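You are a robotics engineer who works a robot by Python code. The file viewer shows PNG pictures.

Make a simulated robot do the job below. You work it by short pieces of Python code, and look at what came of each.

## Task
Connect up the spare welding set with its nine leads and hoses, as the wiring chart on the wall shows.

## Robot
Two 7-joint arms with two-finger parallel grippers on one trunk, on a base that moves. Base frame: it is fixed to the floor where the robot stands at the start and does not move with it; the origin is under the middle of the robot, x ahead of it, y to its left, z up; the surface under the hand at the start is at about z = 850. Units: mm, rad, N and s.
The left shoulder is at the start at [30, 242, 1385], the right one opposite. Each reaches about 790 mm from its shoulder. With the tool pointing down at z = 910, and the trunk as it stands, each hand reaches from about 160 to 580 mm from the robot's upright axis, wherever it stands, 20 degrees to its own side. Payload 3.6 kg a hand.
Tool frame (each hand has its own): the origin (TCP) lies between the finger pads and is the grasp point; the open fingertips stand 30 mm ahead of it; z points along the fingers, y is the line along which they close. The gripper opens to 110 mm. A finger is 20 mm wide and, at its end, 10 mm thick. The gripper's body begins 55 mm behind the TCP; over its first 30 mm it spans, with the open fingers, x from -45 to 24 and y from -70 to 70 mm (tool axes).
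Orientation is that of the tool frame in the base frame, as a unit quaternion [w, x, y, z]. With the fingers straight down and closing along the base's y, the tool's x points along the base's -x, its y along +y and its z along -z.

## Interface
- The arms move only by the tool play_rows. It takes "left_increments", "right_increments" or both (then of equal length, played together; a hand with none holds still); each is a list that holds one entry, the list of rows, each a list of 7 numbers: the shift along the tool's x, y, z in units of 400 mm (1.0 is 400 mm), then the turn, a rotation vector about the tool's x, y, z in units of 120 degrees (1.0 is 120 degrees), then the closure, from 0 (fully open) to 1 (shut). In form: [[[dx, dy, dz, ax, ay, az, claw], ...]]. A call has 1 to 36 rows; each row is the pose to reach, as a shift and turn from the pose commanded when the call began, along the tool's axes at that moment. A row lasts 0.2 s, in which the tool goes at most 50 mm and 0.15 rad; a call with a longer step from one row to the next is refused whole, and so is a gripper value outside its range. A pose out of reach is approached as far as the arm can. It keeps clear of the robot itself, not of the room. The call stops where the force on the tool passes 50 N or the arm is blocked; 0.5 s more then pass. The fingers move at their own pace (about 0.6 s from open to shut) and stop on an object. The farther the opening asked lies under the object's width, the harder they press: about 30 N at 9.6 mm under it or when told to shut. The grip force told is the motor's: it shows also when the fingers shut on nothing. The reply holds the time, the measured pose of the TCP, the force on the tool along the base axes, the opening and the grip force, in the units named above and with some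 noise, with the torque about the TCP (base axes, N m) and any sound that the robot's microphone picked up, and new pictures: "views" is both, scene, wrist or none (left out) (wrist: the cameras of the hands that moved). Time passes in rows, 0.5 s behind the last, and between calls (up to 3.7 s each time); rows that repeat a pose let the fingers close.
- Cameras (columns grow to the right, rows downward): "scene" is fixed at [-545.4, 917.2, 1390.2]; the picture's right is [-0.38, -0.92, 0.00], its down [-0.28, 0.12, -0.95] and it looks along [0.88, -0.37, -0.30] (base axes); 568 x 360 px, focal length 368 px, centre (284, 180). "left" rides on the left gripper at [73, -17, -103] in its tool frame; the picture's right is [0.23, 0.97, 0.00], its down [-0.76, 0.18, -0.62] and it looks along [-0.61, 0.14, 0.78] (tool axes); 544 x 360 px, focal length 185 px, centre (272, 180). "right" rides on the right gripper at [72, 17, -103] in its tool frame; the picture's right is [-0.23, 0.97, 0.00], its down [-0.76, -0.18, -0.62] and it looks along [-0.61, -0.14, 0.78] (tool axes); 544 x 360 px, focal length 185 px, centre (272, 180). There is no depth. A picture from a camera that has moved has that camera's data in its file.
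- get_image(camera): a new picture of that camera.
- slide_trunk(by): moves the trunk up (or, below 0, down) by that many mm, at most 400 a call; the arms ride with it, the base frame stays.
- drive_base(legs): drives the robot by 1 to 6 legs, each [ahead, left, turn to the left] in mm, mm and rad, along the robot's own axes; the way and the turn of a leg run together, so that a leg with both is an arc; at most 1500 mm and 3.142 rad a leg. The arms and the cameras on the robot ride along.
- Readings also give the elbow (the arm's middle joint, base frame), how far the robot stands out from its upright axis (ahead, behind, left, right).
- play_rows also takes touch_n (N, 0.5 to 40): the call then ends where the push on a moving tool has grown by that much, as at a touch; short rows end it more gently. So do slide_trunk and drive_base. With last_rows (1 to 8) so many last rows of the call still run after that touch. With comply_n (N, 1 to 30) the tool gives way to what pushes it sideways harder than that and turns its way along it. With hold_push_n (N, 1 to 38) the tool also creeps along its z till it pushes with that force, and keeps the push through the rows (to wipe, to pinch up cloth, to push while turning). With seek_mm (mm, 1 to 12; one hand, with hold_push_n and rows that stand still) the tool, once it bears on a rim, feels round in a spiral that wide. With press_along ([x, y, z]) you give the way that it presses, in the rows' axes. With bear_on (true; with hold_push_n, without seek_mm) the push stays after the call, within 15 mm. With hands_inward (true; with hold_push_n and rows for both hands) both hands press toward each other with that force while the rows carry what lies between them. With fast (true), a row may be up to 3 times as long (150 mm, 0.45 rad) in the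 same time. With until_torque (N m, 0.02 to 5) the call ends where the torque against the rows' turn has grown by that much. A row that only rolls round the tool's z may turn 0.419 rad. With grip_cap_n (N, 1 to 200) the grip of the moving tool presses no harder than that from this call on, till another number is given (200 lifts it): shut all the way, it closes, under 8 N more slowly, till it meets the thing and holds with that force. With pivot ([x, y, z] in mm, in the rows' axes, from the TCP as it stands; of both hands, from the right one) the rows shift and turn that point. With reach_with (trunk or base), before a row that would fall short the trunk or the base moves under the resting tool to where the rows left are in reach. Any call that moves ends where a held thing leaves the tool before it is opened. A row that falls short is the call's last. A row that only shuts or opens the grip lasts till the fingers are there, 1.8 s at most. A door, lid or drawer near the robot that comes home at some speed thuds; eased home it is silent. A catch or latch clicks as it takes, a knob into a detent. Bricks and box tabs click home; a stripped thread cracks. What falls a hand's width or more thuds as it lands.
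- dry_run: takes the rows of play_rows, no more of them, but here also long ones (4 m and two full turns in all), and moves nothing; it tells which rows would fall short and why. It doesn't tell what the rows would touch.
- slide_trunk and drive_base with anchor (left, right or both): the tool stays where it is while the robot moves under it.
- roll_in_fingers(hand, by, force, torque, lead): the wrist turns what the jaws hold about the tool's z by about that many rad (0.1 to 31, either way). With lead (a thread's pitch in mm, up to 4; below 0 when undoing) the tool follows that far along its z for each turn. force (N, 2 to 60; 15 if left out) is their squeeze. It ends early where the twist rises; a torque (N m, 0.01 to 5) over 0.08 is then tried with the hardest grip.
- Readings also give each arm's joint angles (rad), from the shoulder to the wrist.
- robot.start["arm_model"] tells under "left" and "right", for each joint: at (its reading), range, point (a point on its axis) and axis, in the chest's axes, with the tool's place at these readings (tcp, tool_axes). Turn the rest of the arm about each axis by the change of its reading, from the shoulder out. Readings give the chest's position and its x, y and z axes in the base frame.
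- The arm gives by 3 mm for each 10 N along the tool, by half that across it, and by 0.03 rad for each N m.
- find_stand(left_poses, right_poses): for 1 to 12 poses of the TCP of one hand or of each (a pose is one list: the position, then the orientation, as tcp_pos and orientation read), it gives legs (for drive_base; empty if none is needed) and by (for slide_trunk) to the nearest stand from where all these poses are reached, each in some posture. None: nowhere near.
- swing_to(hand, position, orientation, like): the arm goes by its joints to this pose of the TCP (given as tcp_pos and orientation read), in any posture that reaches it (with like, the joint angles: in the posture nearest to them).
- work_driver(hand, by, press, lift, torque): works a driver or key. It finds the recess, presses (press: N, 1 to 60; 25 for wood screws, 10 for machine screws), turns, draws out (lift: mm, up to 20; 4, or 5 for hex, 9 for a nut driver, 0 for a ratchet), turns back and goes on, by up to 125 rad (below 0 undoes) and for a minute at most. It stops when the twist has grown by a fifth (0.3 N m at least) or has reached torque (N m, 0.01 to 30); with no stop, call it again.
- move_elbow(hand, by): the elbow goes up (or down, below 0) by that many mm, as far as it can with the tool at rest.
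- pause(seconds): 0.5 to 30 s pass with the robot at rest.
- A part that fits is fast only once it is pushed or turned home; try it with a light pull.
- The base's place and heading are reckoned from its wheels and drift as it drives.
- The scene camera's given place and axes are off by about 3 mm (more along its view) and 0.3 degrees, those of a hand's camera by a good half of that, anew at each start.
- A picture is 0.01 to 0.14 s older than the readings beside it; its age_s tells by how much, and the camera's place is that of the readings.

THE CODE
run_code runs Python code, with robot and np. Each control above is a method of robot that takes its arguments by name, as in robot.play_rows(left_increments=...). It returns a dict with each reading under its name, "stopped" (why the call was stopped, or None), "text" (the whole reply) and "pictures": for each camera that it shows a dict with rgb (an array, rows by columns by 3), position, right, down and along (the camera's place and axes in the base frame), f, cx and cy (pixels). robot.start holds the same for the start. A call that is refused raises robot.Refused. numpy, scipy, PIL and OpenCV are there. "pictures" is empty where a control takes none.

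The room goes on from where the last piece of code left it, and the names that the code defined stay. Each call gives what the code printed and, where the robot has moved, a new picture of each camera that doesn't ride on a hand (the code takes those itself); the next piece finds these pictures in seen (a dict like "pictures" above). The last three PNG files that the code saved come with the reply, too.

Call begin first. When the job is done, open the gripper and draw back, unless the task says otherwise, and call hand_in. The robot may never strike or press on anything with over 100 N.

Request:
begin()

```text
The code runs in /workdir/runs/start0.
t: 0.0
left_tcp_pos: [312.8, 346.2, 1316.8]
left_orientation: [0.0, -0.001, 1.0, 0.001]
left_ft_force: [0.1, 0.0, -0.9]
left_wrist_torque: [0.01, -0.02, 0.02]
left_grip_width: 109.8
left_grip_force: 0.1
left_joint angles: [1.559, 1.337, -1.07, 2.204, 2.855, -2.529, 1.925]
left_elbow: [123.2, 537.1, 1396.0]
right_tcp_pos: [450.4, 8.8, 1264.4]
right_orientation: [-0.001, 0.001, 1.0, 0.0]
right_ft_force: [0.4, -0.3, -0.4]
right_wrist_torque: [-0.03, 0.04, -0.01]
right_grip_width: 110.1
right_grip_force: 0.1
right_joint angles: [1.899, 0.133, -1.754, 1.421, -1.81, 1.785, -2.452]
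right_elbow: [331.5, -253.9, 1473.9]
trunk travel left (down, up): [-499.0, 264.0]
robot x, y, heading: [-2.5, -1.7, -0.002]
stands out: [508.0, 270.0, 610.0, 319.0]
chest position: [10.6, 0.9, 1385.1]
chest axes: [[0.9996, 0.0, -0.0285], [0.0, 1.0, -0.0002], [0.0285, 0.0002, 0.9996]]
at 0 s; pictures: scene
```

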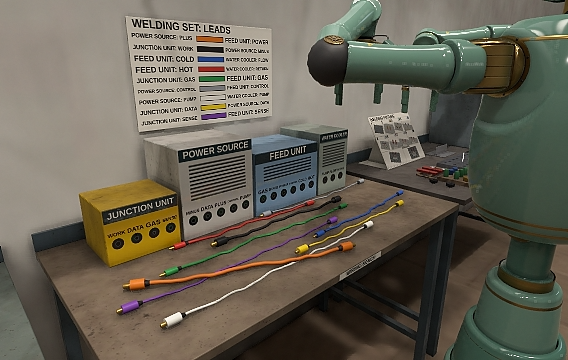

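```python
from PIL import Image
import json
print(robot.start.keys())
print(robot.start['arm_model'])
def save(p,name,s=2):
    im=Image.fromarray(np.asarray(p['rgb']).astype(np.uint8))
    im=im.resize((int(im.width*s),int(im.height*s)),Image.LANCZOS); im.save(name)
for c in ['scene','left','right']:
    r=robot.get_image(camera=c)
    p=r['pictures'][c]
    print({k:v for k,v in p.items() if k!='rgb'})
    save(p,c+'.png',3 if c=='scene' else 2)
print(r.keys())
```

```text
dict_keys(['stopped', 'text', 't', 'left_tcp_pos', 'left_orientation', 'left_ft_force', 'left_wrist_torque', 'left_grip_width', 'left_grip_force', 'left_joint angles', 'left_elbow', 'right_tcp_pos', 'right_orientation', 'right_ft_force', 'right_wrist_torque', 'right_grip_width', 'right_grip_force', 'right_joint angles', 'right_elbow', 'trunk travel left (down, up)', 'robot x, y, heading', 'stands out', 'chest position', 'chest axes', 'pictures', 'arm_model'])
{'left': {'at': [1.55806, 1.33675, -1.07058, 2.20435, 2.85553, -2.52916, 1.92562], 'range': [[-1.15192, 2.96706], [-0.40143, 2.56563], [-2.56563, 2.56563], [0.03491, 2.51327], [-2.86234, 2.86234], [-2.86234, 2.86234], [-3.00197, 3.00197]], 'point': [[19.4, 173.4, 0.3], [19.4, 241.5, 0.3], [41.1, 332.5, 0.0], [116.8, 539.0, 13.1], [188.3, 490.2, 56.2], [297.1, 345.3, 130.5], [298.7, 345.3, 75.5]], 'axis': [[0.0, -1.0, -0.0002], [0.0123, -0.0002, 0.9999], [-0.2318, -0.9728, 0.0027], [0.4558, -0.111, -0.8831], [-0.5554, 0.7399, -0.3797], [-0.8263, 0.3002, 0.4765], [-0.0289, 0.0001, 0.9996]], 'slides': [False, False, False, False, False, False, False], 'tcp': [302.6, 345.3, -59.4], 'tool_axes': [[-0.9996, -0.0009, -0.0289], [-0.0009, 1.0, -0.0001], [0.0289, -0.0001, -0.9996]]}, 'right': {'at': [1.89962, 0.13317, -1.75475, 1.42087, -1.80903, 1.78495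, -2.45131], 'range': [[-1.15192, 2.96706], [-0.40143, 2.56563], [-2.56563, 2.56563], [0.03491, 2.51327], [-2.86234, 2.86234], [-2.86234, 2.86234], [-3.00197, 3.00197]], 'point': [[19.5, -173.9, 0.2], [19.5, -242.0, 0.2], [107.2, -254.4, 30.2], [317.4, -255.0, 96.3], [373.2, -176.1, 98.6], [436.0, 8.7, 82.7], [437.6, 8.7, 27.7]], 'axis': [[0.0, -1.0, -0.0002], [0.3233, 0.0002, -0.9463], [0.9379, -0.1328, 0.3204], [-0.2948, 0.1812, 0.9382], [0.3207, 0.9437, -0.0815], [-0.5368, 0.6679, -0.5155], [0.0285, 0.0003, -0.9996]], 'slides': [False, False, False, False, False, False, False], 'tcp': [441.4, 8.8, -107.2], 'tool_axes': [[-0.9996, 0.0001, -0.0285], [0.0001, 1.0, 0.0003], [0.0285, 0.0003, -0.9996]]}}
{'position': array([-545.4,  917.2, 1390.2]), 'right': array([-0.3832, -0.9237,  0.    ]), 'down': array([-0.2791,  0.1158, -0.9533]), 'along': array([ 0.8805, -0.3653, -0.3022]), 'f': 368.0, 'cx': 284.0, 'cy': 180.0, 'age_s': 0.047}
{'position': array([ 239.6,  330.2, 1419.8]), 'right': array([-2.286e-01,  9.735e-01, -6.000e-04]), 'down': array([0.7606, 0.179 , 0.6242]), 'along': array([ 0.6078,  0.1422, -0.7813]), 'f': 184.9, 'cx': 272.0, 'cy': 180.0, 'age_s': 0.037}
{'position': array([ 376.7,   27. , 1368.3]), 'right': array([ 2.285e-01,  9.735e-01, -5.000e-04]), 'down': array([ 0.7606, -0.1782,  0.6243]), 'along': array([ 0.6077, -0.143 , -0.7812]), 'f': 184.9, 'cx': 272.0, 'cy': 180.0, 'age_s': 0.044}
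dict_keys(['stopped', 'text', 'taken', 'pictures'])
at 0 s; pictures: scene.png, left.png, right.png
```

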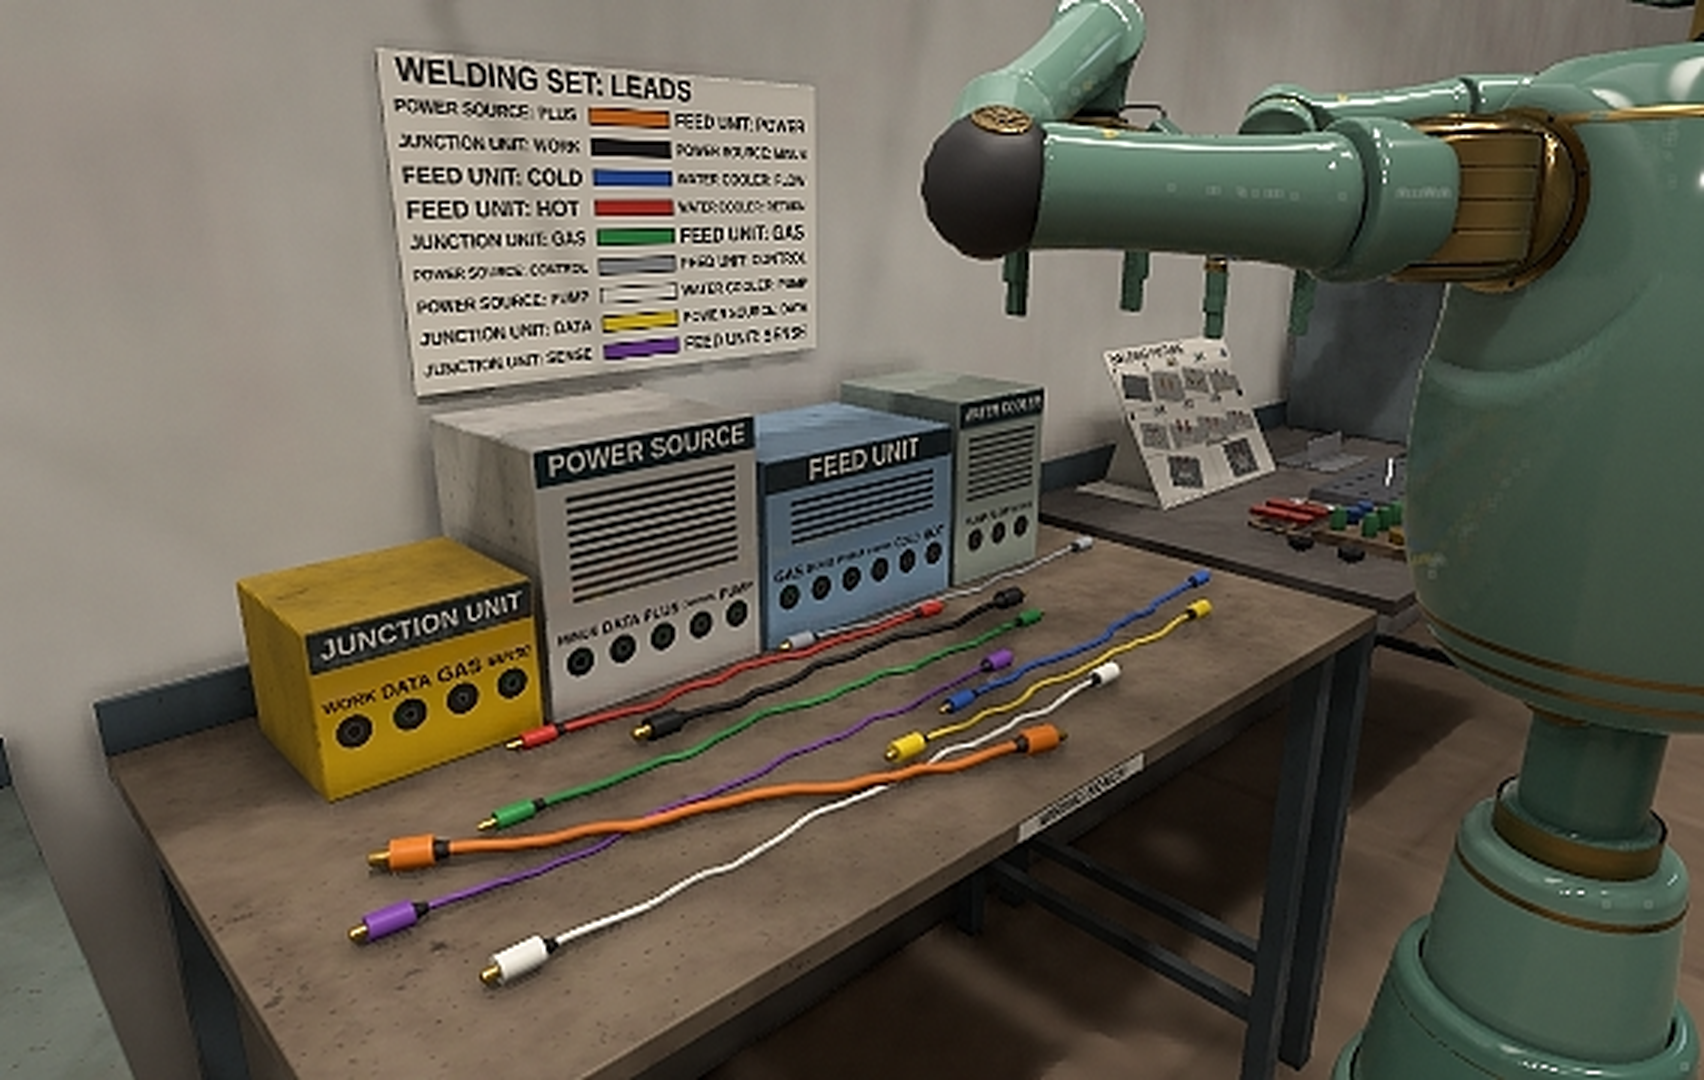

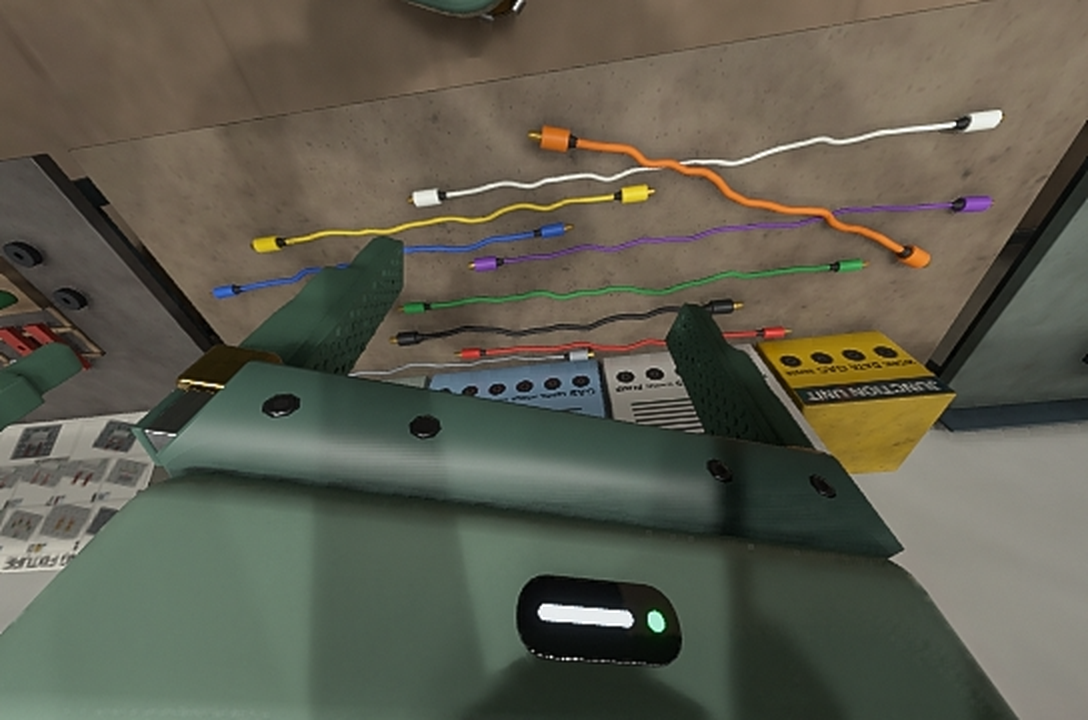

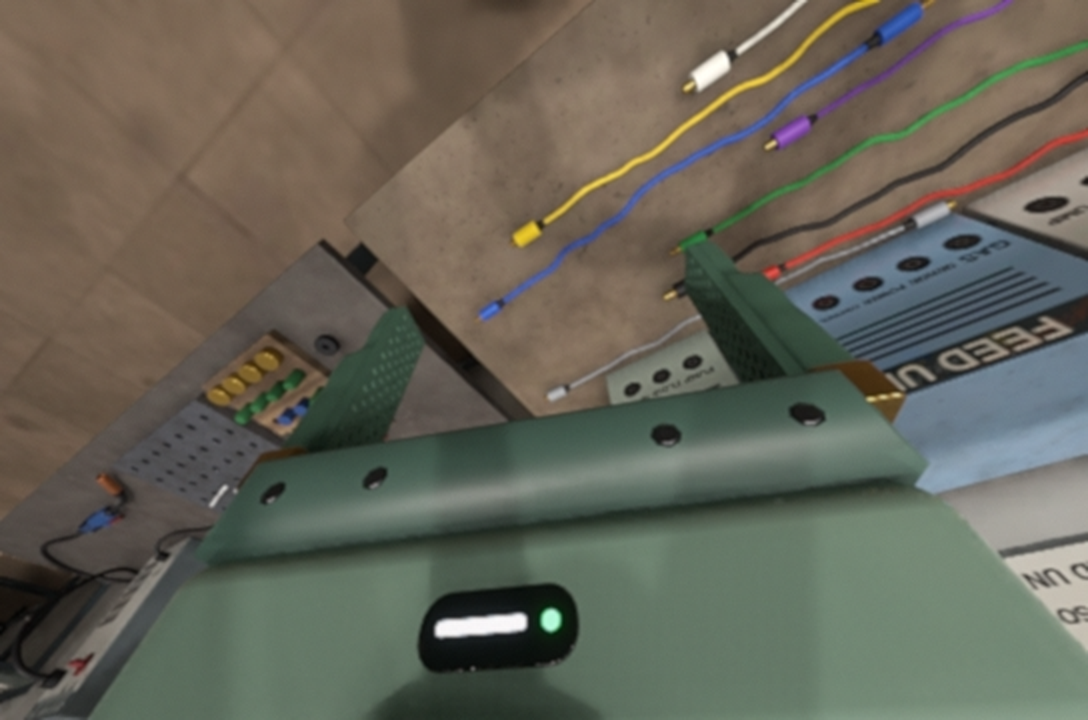

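```python
from scipy.spatial.transform import Rotation as Rot
import cv2
np.set_printoptions(precision=2,suppress=True,linewidth=150)
def ray(p,u,v):
    d=np.array(p['along'])+np.array(p['right'])*(u-p['cx'])/p['f']+np.array(p['down'])*(v-p['cy'])/p['f']
    return np.array(p['position'],float),d/np.linalg.norm(d)
def bp(p,u,v,z=850):
    o,d=ray(p,u,v); return o+d*(z-o[2])/d[2]
def proj(p,X):
    d=np.asarray(X,float)-np.array(p['position'])
    zz=d@np.array(p['along'])
    return np.stack([p['cx']+p['f']*(d@np.array(p['right']))/zz,p['cy']+p['f']*(d@np.array(p['down']))/zz],-1)
def tri(obs):
    A=np.zeros((3,3));b=np.zeros(3)
    for p,u,v in obs:
        o,d=ray(p,u,v);M=np.eye(3)-np.outer(d,d);A+=M;b+=M@o
    X=np.linalg.solve(A,b)
    return X,[np.round(proj(p,X)-[u,v],1) for p,u,v in obs]
def img(c): return robot.get_image(camera=c)['pictures'][c]
S0=img('scene');L0=img('left');R0=img('right')
for n,(u,v) in dict(tabFR=(1378,612),tabBL=(110,762),tabL2=(268,1078),tabF2=(500,1078),jFL=(330,799),jFR=(549,737),pFL=(553,722),pFR=(757,652),fFL=(768,647),fFR=(947,592),wFL=(956,586),wFR=(1037,559)).items():
    print(n,bp(S0,u/3,v/3))
print('L')
for n,(u,v) in dict(tabFR=(68,151),tabF=(940,14),jFL=(878,332),jFR=(757,342),white1=(983,121),white2=(427,197),or1=(555,138),or2=(916,257)).items():
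    print(n,bp(L0,u/2,v/2))
print('tri');
print(tri([(S0,1378/3,612/3),(L0,68/2,151/2),(R0,345/2,216/2)]))
print(tri([(S0,1198/3,609/3),(L0,265/2,245/2),(R0,527/2,235/2)]))
print(tri([(S0,1104/3,675/3),(L0,427/2,197/2),(R0,711/2,71/2)]))
print(tri([(S0,520/3,960/3),(L0,983/2,121/2)]))
print(tri([(S0,330/3,799/3),(L0,878/2,332/2)]))
im=Image.fromarray(S0['rgb'].astype(np.uint8)).crop((120,10,280,140)).resize((1280,1040),Image.BICUBIC);im.save('chart.png')
```

```text
tabFR [ 462.32 -265.65  850.  ]
tabBL [ 637.96 1222.14  850.  ]
tabL2 [ 121.92 1043.84  850.  ]
tabF2 [ 65.19 907.09 850.  ]
jFL [ 478.   1018.51  850.  ]
jFR [524.99 812.98 850.  ]
pFL [558.   804.26 850.  ]
pFR [653.27 546.06 850.  ]
fFL [662.89 528.68 850.  ]
fFR [753.16 233.46 850.  ]
wFL [770.3  210.21 850.  ]
wFR [830.48  38.77 850.  ]
L
tabFR [ 477.   -279.18  850.  ]
tabF [ 94.17 754.51 850.  ]
jFL [ 475.83 1022.88  850.  ]
jFR [547.72 817.33 850.  ]
white1 [165.02 898.44 850.  ]
white2 [425.64 198.19 850.  ]
or1 [310.77 361.6  850.  ]
or2 [338.56 969.08 850.  ]
tri
(array([ 475.33, -280.32,  844.91]), [array([-0. , -0.4]), array([ 1.1, -1.1]), array([-0.2,  1. ])])
(array([552.25, -40.29, 857.11]), [array([ 0.2, -0.3]), array([ 1.1, -0.1]), array([-0.5,  0.2])])
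(array([423.03, 200.96, 857.06]), [array([-0.2, -0.3]), array([ 0.4, -0. ]), array([-0.8, -0.1])])
(array([165.5 , 884.15, 861.22]), [array([-0.9, -0.7]), array([-0.6, -0.8])])
(array([ 474.2 , 1018.49,  852.72]), [array([-0.2, -0.2]), array([-0.2, -0.2])])
at 0 s; pictures: chart.png
```

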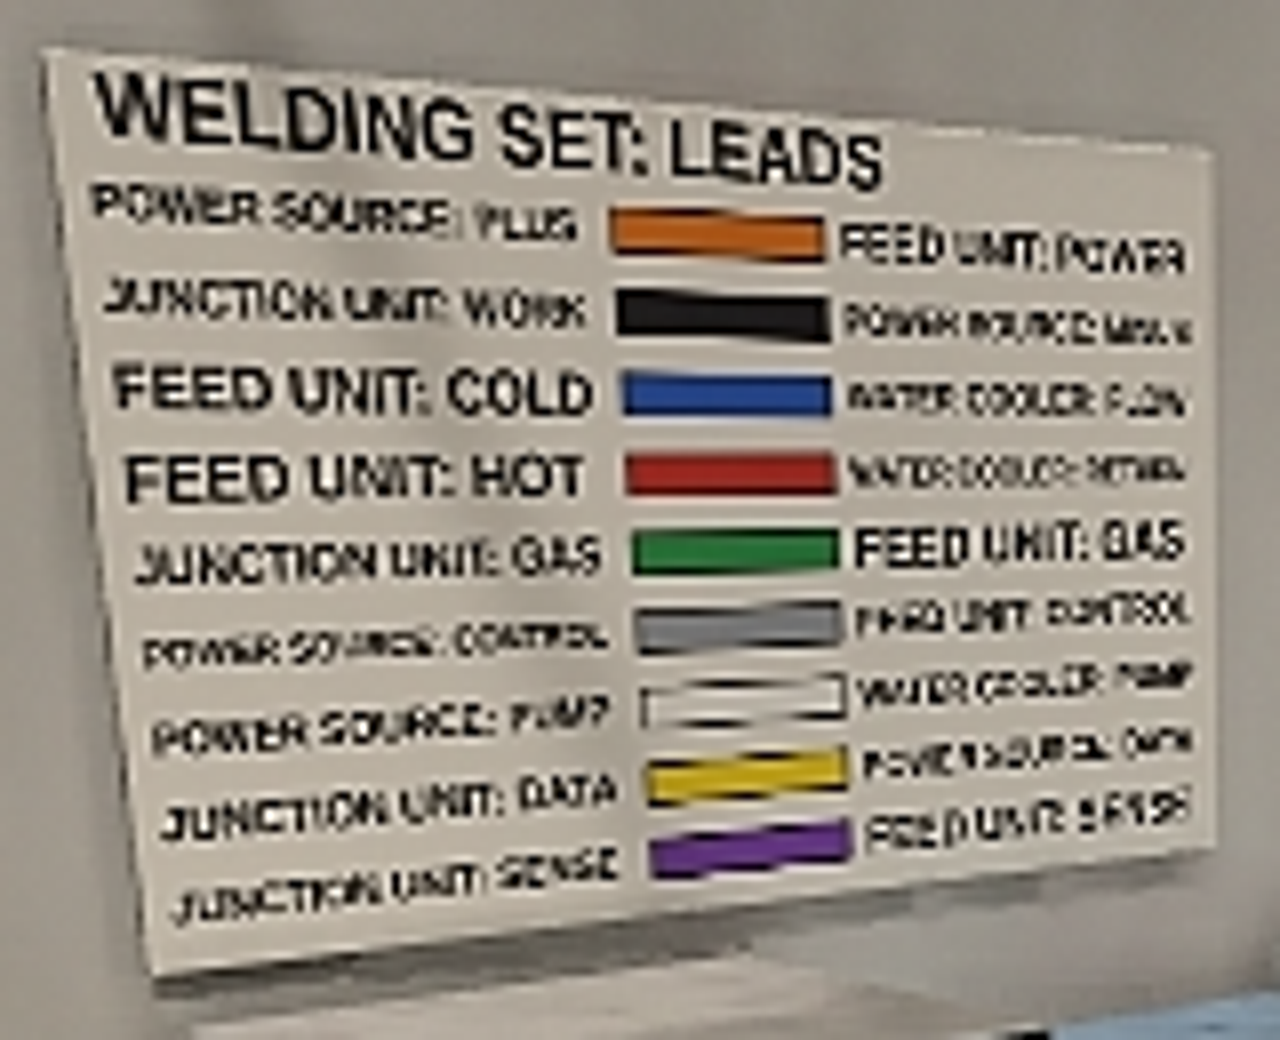

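```python
TH=np.radians(19.5)
def Rz(a): return Rot.from_euler('z',a).as_matrix()
RT=Rz(TH)
def toT(X): return np.asarray(X)@RT
def toB(X): return np.asarray(X)@RT.T
def bpx(p,u,v,x=793):
    o,d=ray(p,u,v);o=toT(o);d=toT(d); return o+d*(x-o[0])/d[0]
socks=dict(J_WORK=(353,731),J_DATA=(410,714),J_GAS=(462,698),J_SENSE=(512,683),P_MINUS=(580,661),P_DATA=(622,648),P_PLUS=(662,636),P_CONTROL=(700,624),P_PUMP=(736,613),F_GAS=(789,596),F_SENSE=(821,586),F_POWER=(851,577),F_CONTROL=(880,568),F_COLD=(907,560),F_HOT=(933,552),W_PUMP=(975,540),W_FLOW=(998,533),W_RETURN=(1020,526))
for k,(u,v) in socks.items(): print(k,bpx(S0,u/3,v/3))
for z in [400,500,600,700,800,850,900,950,1000,1100,1200,1300]:
    print(z,proj(S0,[0,0,z])*3, 'px/mm',3*368/((np.array([0,0,z])-S0['position'])@S0['along']))
pl=dict(orL=(410,853),orR=(1042,738),whL=(520,960),whR=(1104,675),puL=(390,920),puR=(997,659),grL=(514,814),grR=(1030,618),bkL=(662,722),bkR=(1008,599),rdL=(540,736),rdR=(931,608),gyL=(801,639),gyR=(1082,543),blL=(961,698),blR=(1198,578),yeL=(906,747),yeR=(1198,609))
for k,(u,v) in pl.items(): print(k,toT(bp(S0,u/3,v/3,860)))
def Rtool(yaw,tilt):
    # table-frame yaw, tilt forward
    R0=np.diag([-1.,1,-1])
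    return Rz(TH+yaw)@Rot.from_euler('y',-tilt).as_matrix()@R0
def quat(R):
    q=Rot.from_matrix(R).as_quat(); return [q[3],q[0],q[1],q[2]]
def pose(PT,R): return [float(x) for x in list(toB(PT))+quat(R)]
t=np.radians(30)
print(Rtool(0,t))
r=robot.find_stand(left_poses=[pose([760,440,925],Rtool(0,t))]);print(r)
r=robot.find_stand(left_poses=[pose([760,440,925],Rtool(0,t)),pose([450,780,880],Rtool(np.pi/2,t))]);print(r)
r=robot.find_stand(right_poses=[pose([760,0,925],Rtool(0,t)),pose([450,0,880],Rtool(-np.pi/2,t))]);print(r)
```

```text
J_WORK [793.   771.12 909.09]
J_DATA [793.   717.89 908.8 ]
J_GAS [793.   666.1  909.03]
J_SENSE [793.   613.23 908.85]
P_MINUS [793.   535.71 910.4 ]
P_DATA [793.   484.43 910.75]
P_PLUS [793.   432.92 910.63]
P_CONTROL [793.   381.28 911.26]
P_PUMP [793.   329.81 911.42]
F_GAS [793.   249.01 912.72]
F_SENSE [793.   197.1  913.21]
F_POWER [793.   146.1  913.17]
F_CONTROL [793.    94.49 913.55]
F_COLD [793.    44.25 913.38]
F_HOT [793.    -6.25 913.64]
W_PUMP [793.   -92.66 912.68]
W_FLOW [ 793.   -142.66  912.79]
W_RETURN [ 793.   -192.37  913.39]
400 [1484.2  1219.06] px/mm 0.9905642474677131
500 [1501.82 1140.92] px/mm 1.0181718779267255
600 [1520.45 1058.3 ] px/mm 1.0473625106645506
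700 [1540.18  970.81] px/mm 1.078276316705772
800 [1561.11  877.99] px/mm 1.1110705194647177
850 [1572.06  829.44] px/mm 1.128227212697298
900 [1583.35  779.35] px/mm 1.1459220692031056
950 [1595.    727.68] px/mm 1.1641808137307534
1000 [1607.03  674.33] px/mm 1.1830308371346951
1100 [1632.3   562.27] px/mm 1.2226234509144926
1200 [1659.32  442.45] px/mm 1.2649579269722833
1300 [1688.28  314.04] px/mm 1.3103292997583607
orL [637.16 784.07 860.  ]
orR [411.22 228.88 860.  ]
whL [449.17 777.18 860.  ]
whR [460.26  55.21 860.  ]
puL [558.34 829.82 860.  ]
puR [572.28 111.8  860.  ]
grL [635.71 691.77 860.  ]
grR [630.27 -20.39 860.  ]
bkL [699.6 496.  860. ]
bkR [695.05 -52.97 860.  ]
rdL [756.34 605.32 860.  ]
rdR [741.52  49.24 860.  ]
gyL [775.17 245.5  860.  ]
gyR [ 780.04 -331.89  860.  ]
blL [529.19 221.5  860.  ]
blR [ 568.31 -320.9   860.  ]
yeL [490.13 344.78 860.  ]
yeR [ 501.64 -211.38  860.  ]
[[-0.82 -0.33  0.47]
 [-0.29  0.94  0.17]
 [-0.5   0.   -0.87]]
{'stopped': None, 'text': 'legs: [[75.0, 75.0, 0.0]]\nby: -200.0', 'legs': [[75.0, 75.0, 0.0]], 'by': -200.0, 'pictures': {}}
{'stopped': None, 'text': 'legs: [[75.0, 150.0, 0.0]]\nby: -100.0', 'legs': [[75.0, 150.0, 0.0]], 'by': -100.0, 'pictures': {}}
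{'stopped': None, 'text': 'legs: [[150.0, 150.0, 0.0], [0.0, 0.0, 0.262]]\nby: -200.0', 'legs': [[150.0, 150.0, 0.0], [0.0, 0.0, 0.262]], 'by': -200.0, 'pictures': {}}
at 0 s; pictures: scene
```

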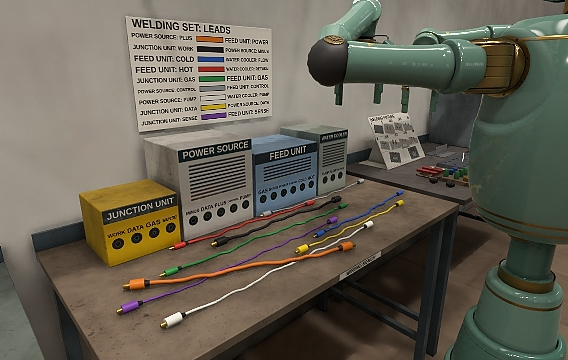

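```python
import time
ST=dict(robot.start)
def upd(r):
    for k,v in r.items():
        if k not in('pictures',): ST[k]=v
    return r
def q2R(q): return Rot.from_quat([q[1],q[2],q[3],q[0]]).as_matrix()
def cur(h): return np.array(ST[h+'_tcp_pos'],float),q2R(ST[h+'_orientation'])
CL={'left':0.,'right':0.}
def w2c(w): return float(np.clip(1-w/110,0,1))
def mkrows(h,wps,step=40,astep=0.13,hold=0):
    # wps: list of (Pbase,R,claw)
    p0,R0=cur(h);rows=[];pp,Rp,cp=p0,R0,CL[h]
    for P,R,c in wps:
        P=np.asarray(P,float)
        if R is None:R=Rp
        if c is None:c=cp
        rv=Rot.from_matrix(Rp.T@R).as_rotvec()
        n=max(1,int(np.ceil(max(np.linalg.norm(P-pp)/step,np.linalg.norm(rv)/astep))))
        for i in range(1,n+1):
            s=i/n;Pi=pp+(P-pp)*s;Ri=Rp@Rot.from_rotvec(rv*s).as_matrix()
            rows.append([float(x) for x in list(R0.T@(Pi-p0)/400)+list(Rot.from_matrix(R0.T@Ri).as_rotvec()/np.radians(120))+[c]])
        pp,Rp,cp=P,R,c
    rows+= [rows[-1]]*hold
    return rows
def show(h):
    p,R=cur(h);RTt=RT.T@R
    z=RTt[:,2];x=RTt[:,0]
    print(h,'T',toT(p),'yaw %.1f tilt %.1f'%(np.degrees(np.arctan2(-RTt[0,1],RTt[1,1])),np.degrees(np.arccos(-z[2]))),'F',toT(ST[h+'_ft_force']),'w',ST[h+'_grip_width'],'gf',ST[h+'_grip_force'],'stop',ST['stopped'])
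def play(h,rows,**kw):
    r=upd(robot.play_rows(**{h+'_increments':[rows]},**kw));CL[h]=rows[-1][6];return r
def mv(h,PT,R=None,c=None,step=40,astep=0.13,hold=0,quiet=False,**kw):
    for it in range(4):
        rows=mkrows(h,[(toB(PT),R,c)],step,astep,hold)
        r=play(h,rows[:36],**kw)
        if len(rows)<=36 or r['stopped']:break
    if not quiet or r['stopped']:show(h)
    return r
def base():
    x,y,a=ST['robot x, y, heading'];t=toT([x,y,0]);return t[0],t[1],a-TH
def drive(xT,yT,aT=0,**kw):
    x,y,a=ST['robot x, y, heading'];d=Rz(a).T@(toB([xT,yT,0])-[x,y,0]);da=aT+TH-a
    legs=[[float(d[0]),float(d[1]),0.]]
    if abs(da)>0.01: legs.append([0.,0.,float(da)])
    r=upd(robot.drive_base(legs=legs,**kw));print('base',np.array(base()),r['stopped']);return r
r=upd(robot.drive_base(legs=[[0,0,float(TH)]]))
r=drive(90,150)
print(r['text'])
save(img('left'),'left.png');save(img('right'),'right.png')
```

```text
base [ 83.96 152.63   0.  ] None
t: 4.1
left_tcp_pos: [207.3, 604.1, 1316.8]
left_orientation: [0.0, -0.172, 0.985, -0.001]
left_ft_force: [0.3, -0.4, 0.2]
left_wrist_torque: [-0.02, 0.0, -0.01]
left_grip_width: 109.8
left_grip_force: 0.0
left_joint angles: [1.559, 1.337, -1.072, 2.204, 2.855, -2.529, 1.925]
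left_elbow: [-31.9, 721.9, 1394.2]
right_tcp_pos: [451.5, 333.4, 1264.8]
right_orientation: [-0.001, -0.172, 0.985, -0.001]
right_ft_force: [-0.5, -0.1, -0.3]
right_wrist_torque: [-0.03, 0.01, 0.01]
right_grip_width: 110.1
right_grip_force: 0.0
right_joint angles: [1.901, 0.134, -1.754, 1.422, -1.808, 1.785, -2.45]
right_elbow: [426.5, 45.3, 1473.7]
trunk travel left (down, up): [-499.0, 264.0]
robot x, y, heading: [28.2, 171.9, 0.343]
stands out: [508.0, 309.0, 610.0, 319.0]
chest position: [41.1, 177.4, 1385.6]
chest axes: [[0.9408, 0.3378, -0.0289], [-0.3379, 0.9412, -0.0005], [0.027, 0.0103, 0.9996]]
at 4 s; pictures: scene, left.png, right.png
```

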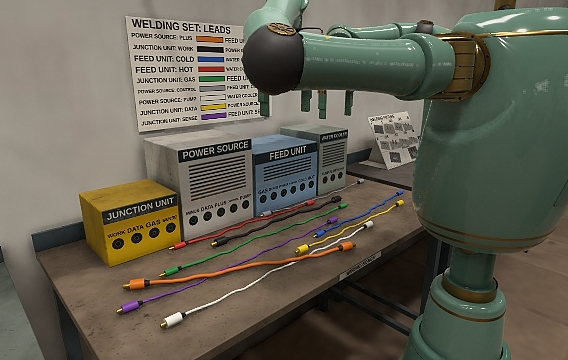

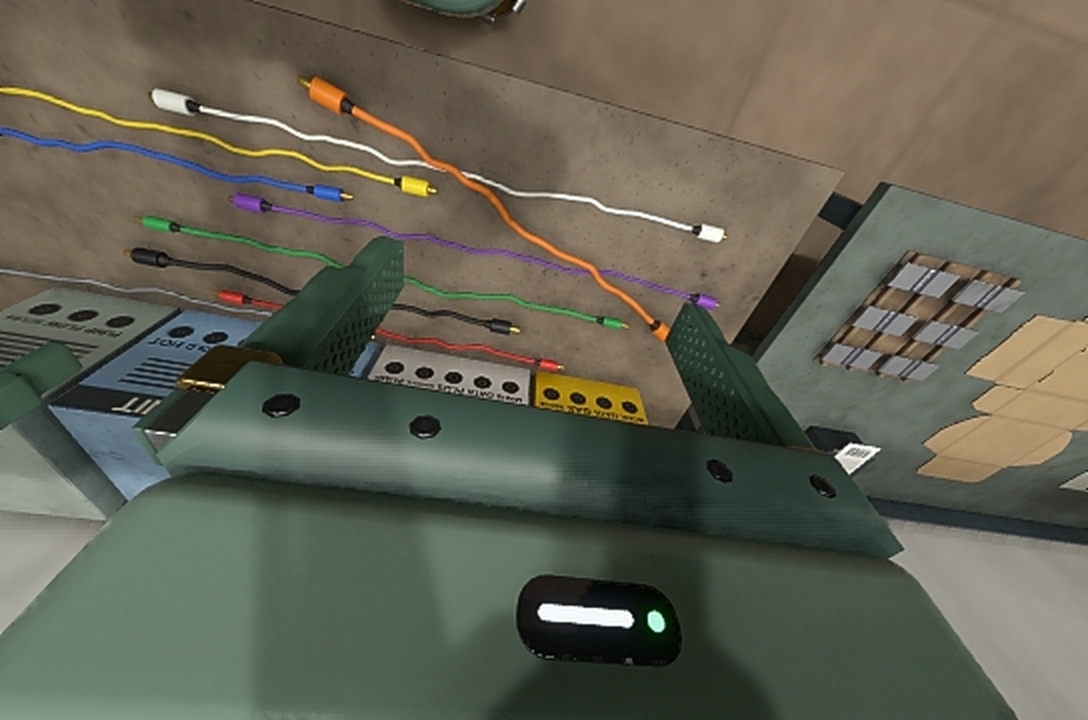

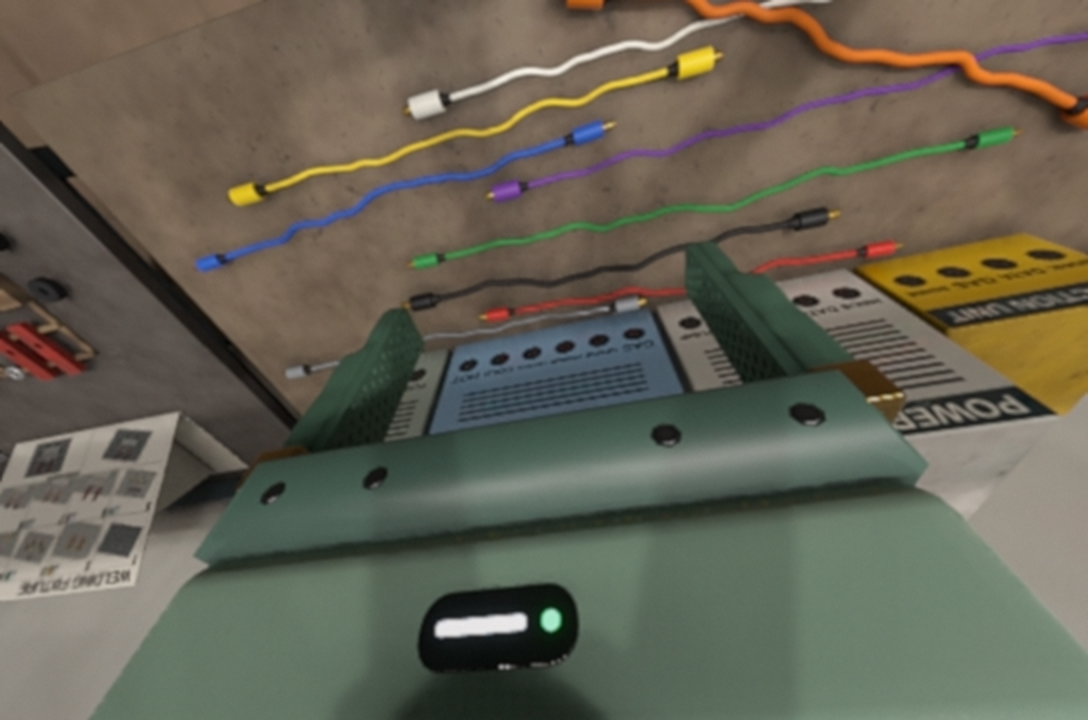

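```python
from scipy.optimize import least_squares
AM=robot.start['arm_model']
def fk(h,q,full=False):
    m=AM[h];R=np.eye(3);t=np.zeros(3);pts=[]
    for i in range(7):
        a=np.array(m['axis'][i]);a=a/np.linalg.norm(a);p=np.array(m['point'][i])
        pts.append(R@p+t)
        Ri=Rot.from_rotvec(a*(q[i]-m['at'][i])).as_matrix()
        t=t+R@(p-Ri@p);R=R@Ri
    P=R@np.array(m['tcp'])+t;Rt=R@np.array(m['tool_axes']).T
    return (P,Rt,pts) if full else (P,Rt)
def chest(): return np.array(ST['chest position']),np.array(ST['chest axes']).T
for h in ['left','right']:
    P,R=fk(h,ST[h+'_joint angles']);c,C=chest();print(c+C@P,ST[h+'_tcp_pos'])
def dry(h,wps):
    rows=mkrows(h,[(toB(P),R,None) for P,R in wps],step=120,astep=0.4)
    r=robot.dry_run(**{h+'_increments':[rows]});print(len(rows),r['text']);return r
t=np.radians(30)
dry('left',[([560,400,1080],Rtool(0,t))])
dry('left',[([560,400,1080],Rtool(0,t)),([700,400,930],Rtool(0,t)),([770,400,925],Rtool(0,t))])
dry('left',[([560,400,1080],Rtool(0,t)),([600,400,950],Rtool(np.pi/2,t)),([600,400,880],Rtool(np.pi/2,t))])
dry('left',[([560,400,1080],Rtool(0,t)),([600,400,950],Rtool(-np.pi/2,t)),([600,400,880],Rtool(-np.pi/2,t))])
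dry('right',[([560,0,1080],Rtool(0,t)),([700,0,930],Rtool(0,t)),([770,0,925],Rtool(0,t))])
```

```text
[ 207.51  604.18 1317.24] [207.3, 604.1, 1316.8]
[ 450.32  333.61 1266.44] [451.5, 333.4, 1264.8]
3 every row is in reach
6 left hand would fall short: row 6 (row 6: the arm is stretched; short by 31.0 mm and 0.0 rad; the last pose is in reach with the trunk moved by -150.0 mm; with reach_with the robot looks for a place from which the rows are in reach)
8 every row is in reach
8 every row is in reach
6 right hand would fall short: row 6 (row 6: the arm is stretched; short by 36.0 mm and 0.0 rad; the last pose is in reach with the trunk moved by -150.0 mm; with reach_with the robot looks for a place from which the rows are in reach)
at 4 s; pictures: scene
```

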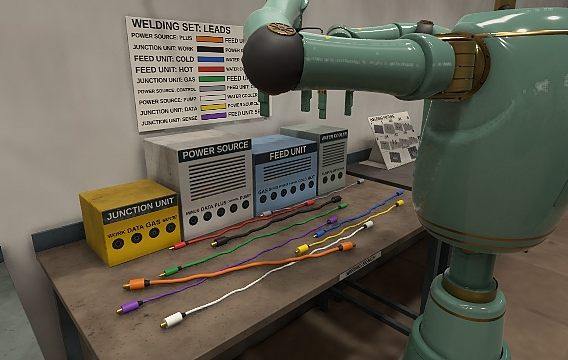

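```python
def ik(h,Pc,Rc,q0,w=0.02):
    rg=np.array(AM[h]['range']);mid=rg.mean(1);hw=(rg[:,1]-rg[:,0])/2
    def f(q):
        P,R=fk(h,q)
        return np.r_[(P-Pc)/100,Rot.from_matrix(Rc.T@R).as_rotvec()*2,w*((q-mid)/hw)**3]
    s=least_squares(f,np.clip(q0,rg[:,0]+1e-3,rg[:,1]-1e-3),bounds=(rg[:,0],rg[:,1]),max_nfev=60)
    return s.x,np.linalg.norm(s.fun[:6])
def sols(h,PT,R,bx,by,dz=0,n=16):
    c=toB([bx+14,by,1385+dz]);C=RT@Rot.from_euler('y',0.0285).as_matrix()
    Pc=C.T@(toB(PT)-c);Rc=C.T@R;rg=np.array(AM[h]['range']);out=[]
    rng=np.random.default_rng(0)
    for i in range(n):
        q,e=ik(h,Pc,Rc,rng.uniform(rg[:,0],rg[:,1]))
        if e<0.01 and not any(np.abs(q-o).max()<0.5 for o in out):out.append(q)
    for q in out:
        print(q,'margin %.2f'%np.minimum(q-rg[:,0],rg[:,1]-q).min(),'elbow',toT(c+C@fk(h,q,True)[2][3]))
    return out
t0=time.time()
print('ins');sols('left',[765,400,925],Rtool(0,t),170,200,-50)
print('+90');sols('left',[620,400,880],Rtool(np.pi/2,t),170,200,-50)
print('-90');sols('left',[620,400,880],Rtool(-np.pi/2,t),170,200,-50)
print(time.time()-t0)
r=mv('left',[560,400,1080],Rtool(0,t));print(ST['left_joint angles'],toT(ST['left_elbow']))
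save(img('left'),'left.png')
```

```text
ins
[ 1.08  0.49 -1.51  1.2   1.03 -1.04  1.26] margin 0.89 elbow [ 454.79  563.62 1193.16]
[ 1.35  0.45 -2.01  1.2  -2.41  0.81 -2.13] margin 0.45 elbow [ 483.59  552.95 1249.71]
[ 0.7   0.32 -0.72  1.2   0.74 -1.32  0.92] margin 0.72 elbow [ 407.67  520.59 1110.77]
+90
[ 0.47  0.01 -0.52  1.22  2.04  2.31 -2.02] margin 0.42 elbow [ 360.32  431.55 1063.78]
[ 1.31  0.23 -2.14  1.22 -2.38  1.63 -0.85] margin 0.42 elbow [ 494.85  488.77 1229.95]
[ 1.03  0.32 -1.65  1.22  1.51 -1.98 -3.  ] margin 0.00 elbow [ 460.23  511.54 1169.55]
[ 0.4  -0.18 -0.21  1.22  0.16 -2.16  2.52] margin 0.22 elbow [ 341.    380.73 1059.94]
-90
[ 0.91  0.73 -1.44  1.32 -1.73  1.02  1.64] margin 1.12 elbow [ 400.56  628.16 1178.41]
[ 1.38 -0.39  2.28  1.32 -0.84 -1.46 -2.32] margin 0.01 elbow [ 489.32  342.76 1253.16]
[ 1.43 -0.35  2.37  1.32  1.42  1.38 -0.01] margin 0.05 elbow [ 495.35  352.77 1263.7 ]
[ 0.47  0.5  -0.57  1.32  1.61 -1.59 -0.83] margin 0.90 elbow [ 346.04  576.48 1090.65]
4.507412672042847
left T [ 557.84  398.87 1079.2 ] yaw 0.2 tilt 29.9 F [-0.44  0.26 -1.1 ] w 109.8 gf 0.1 stop None
[0.81, 0.885, -1.058, 1.995, 1.126, -1.602, 1.477] [ 278.09  620.25 1239.2 ]
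at 6 s; pictures: scene, left.png
```

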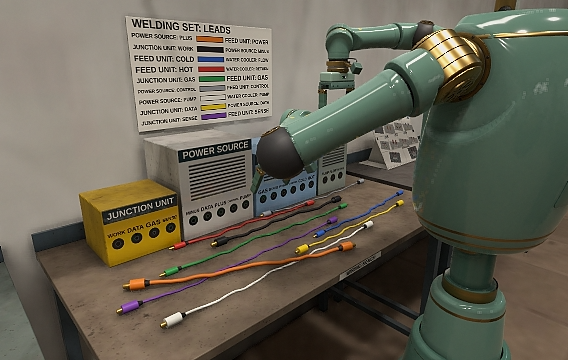

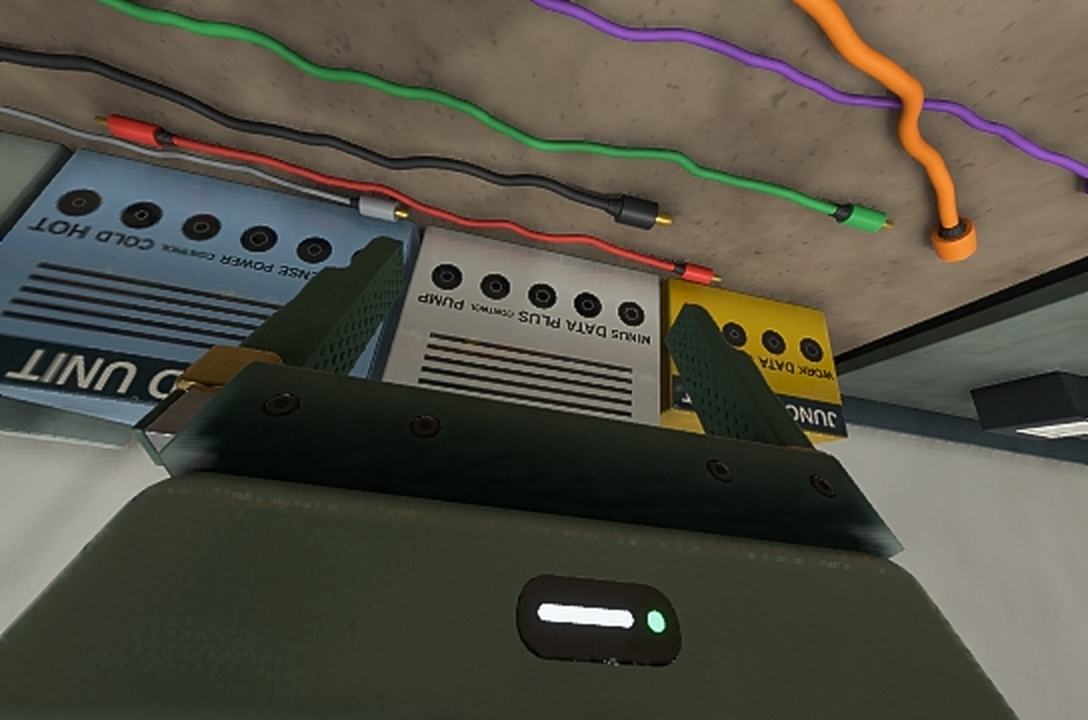

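```python
from PIL import ImageDraw
def PTcam(p):
    return dict(p,position=toT(p['position']),right=toT(p['right']),down=toT(p['down']),along=toT(p['along']))
def shot(c='left'):
    p=PTcam(img(c))
    if c!='scene':
        P,R=cur(c);p['P']=toT(P);p['R']=RT.T@R
    p['cam']=c
    return p
def warp(p,X):
    uv=proj(p,X).astype(np.float32)
    zz=(X-p['position'])@p['along']
    im=cv2.remap(np.asarray(p['rgb']).astype(np.uint8),uv[...,0]-0.5,uv[...,1]-0.5,cv2.INTER_CUBIC)
    im[zz<=0]=0
    return im
def rect(p,mode,lv,y0,y1,a0,a1,s=2,grid=50,name=None,marks=()):
    # mode 'z': top view at height lv (up = +x) ; 'x': front view at x=lv (up=+z)
    ys=y1-(np.arange(int((y1-y0)*s))+.5)/s;as_=a1-(np.arange(int((a1-a0)*s))+.5)/s
    Y,A=np.meshgrid(ys,as_)
    X=np.stack([A,Y,0*A+lv],-1) if mode=='z' else np.stack([0*A+lv,Y,A],-1)
    im=Image.fromarray(warp(p,X));d=ImageDraw.Draw(im,'RGBA')
    if grid:
        for y in np.arange(np.ceil(y0/grid)*grid,y1,grid):
            d.line([((y1-y)*s,0),((y1-y)*s,im.height)],fill=(0,255,255,50));d.text(((y1-y)*s+2,2),'%d'%y,fill=(0,255,255))
        for a in np.arange(np.ceil(a0/grid)*grid,a1,grid):
            d.line([(0,(a1-a)*s),(im.width,(a1-a)*s)],fill=(0,255,255,50));d.text((2,(a1-a)*s+2),'%d'%a,fill=(0,255,255))
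    for m in marks:
        y=m[1];a=m[0] if mode=='z' else m[2];u,v=(y1-y)*s,(a1-a)*s
        d.line([(u-5,v),(u+5,v)],fill=(255,0,255));d.line([(u,v-5),(u,v+5)],fill=(255,0,255))
    if name:im.save(name)
    return im
drive(175,200)
r=mv('left',[700,430,950],Rtool(0,t));A1=shot();save(A1,'left.png')
rect(A1,'x',793,250,620,850,1000,s=4,name='panel.png')
```

```text
base [176.69 199.99   0.  ] None
left T [698.14 430.77 949.2 ] yaw 0.2 tilt 29.9 F [-0.79 -0.14 -0.5 ] w 109.8 gf 0.1 stop None
at 9 s; pictures: scene, left.png, panel.png
```

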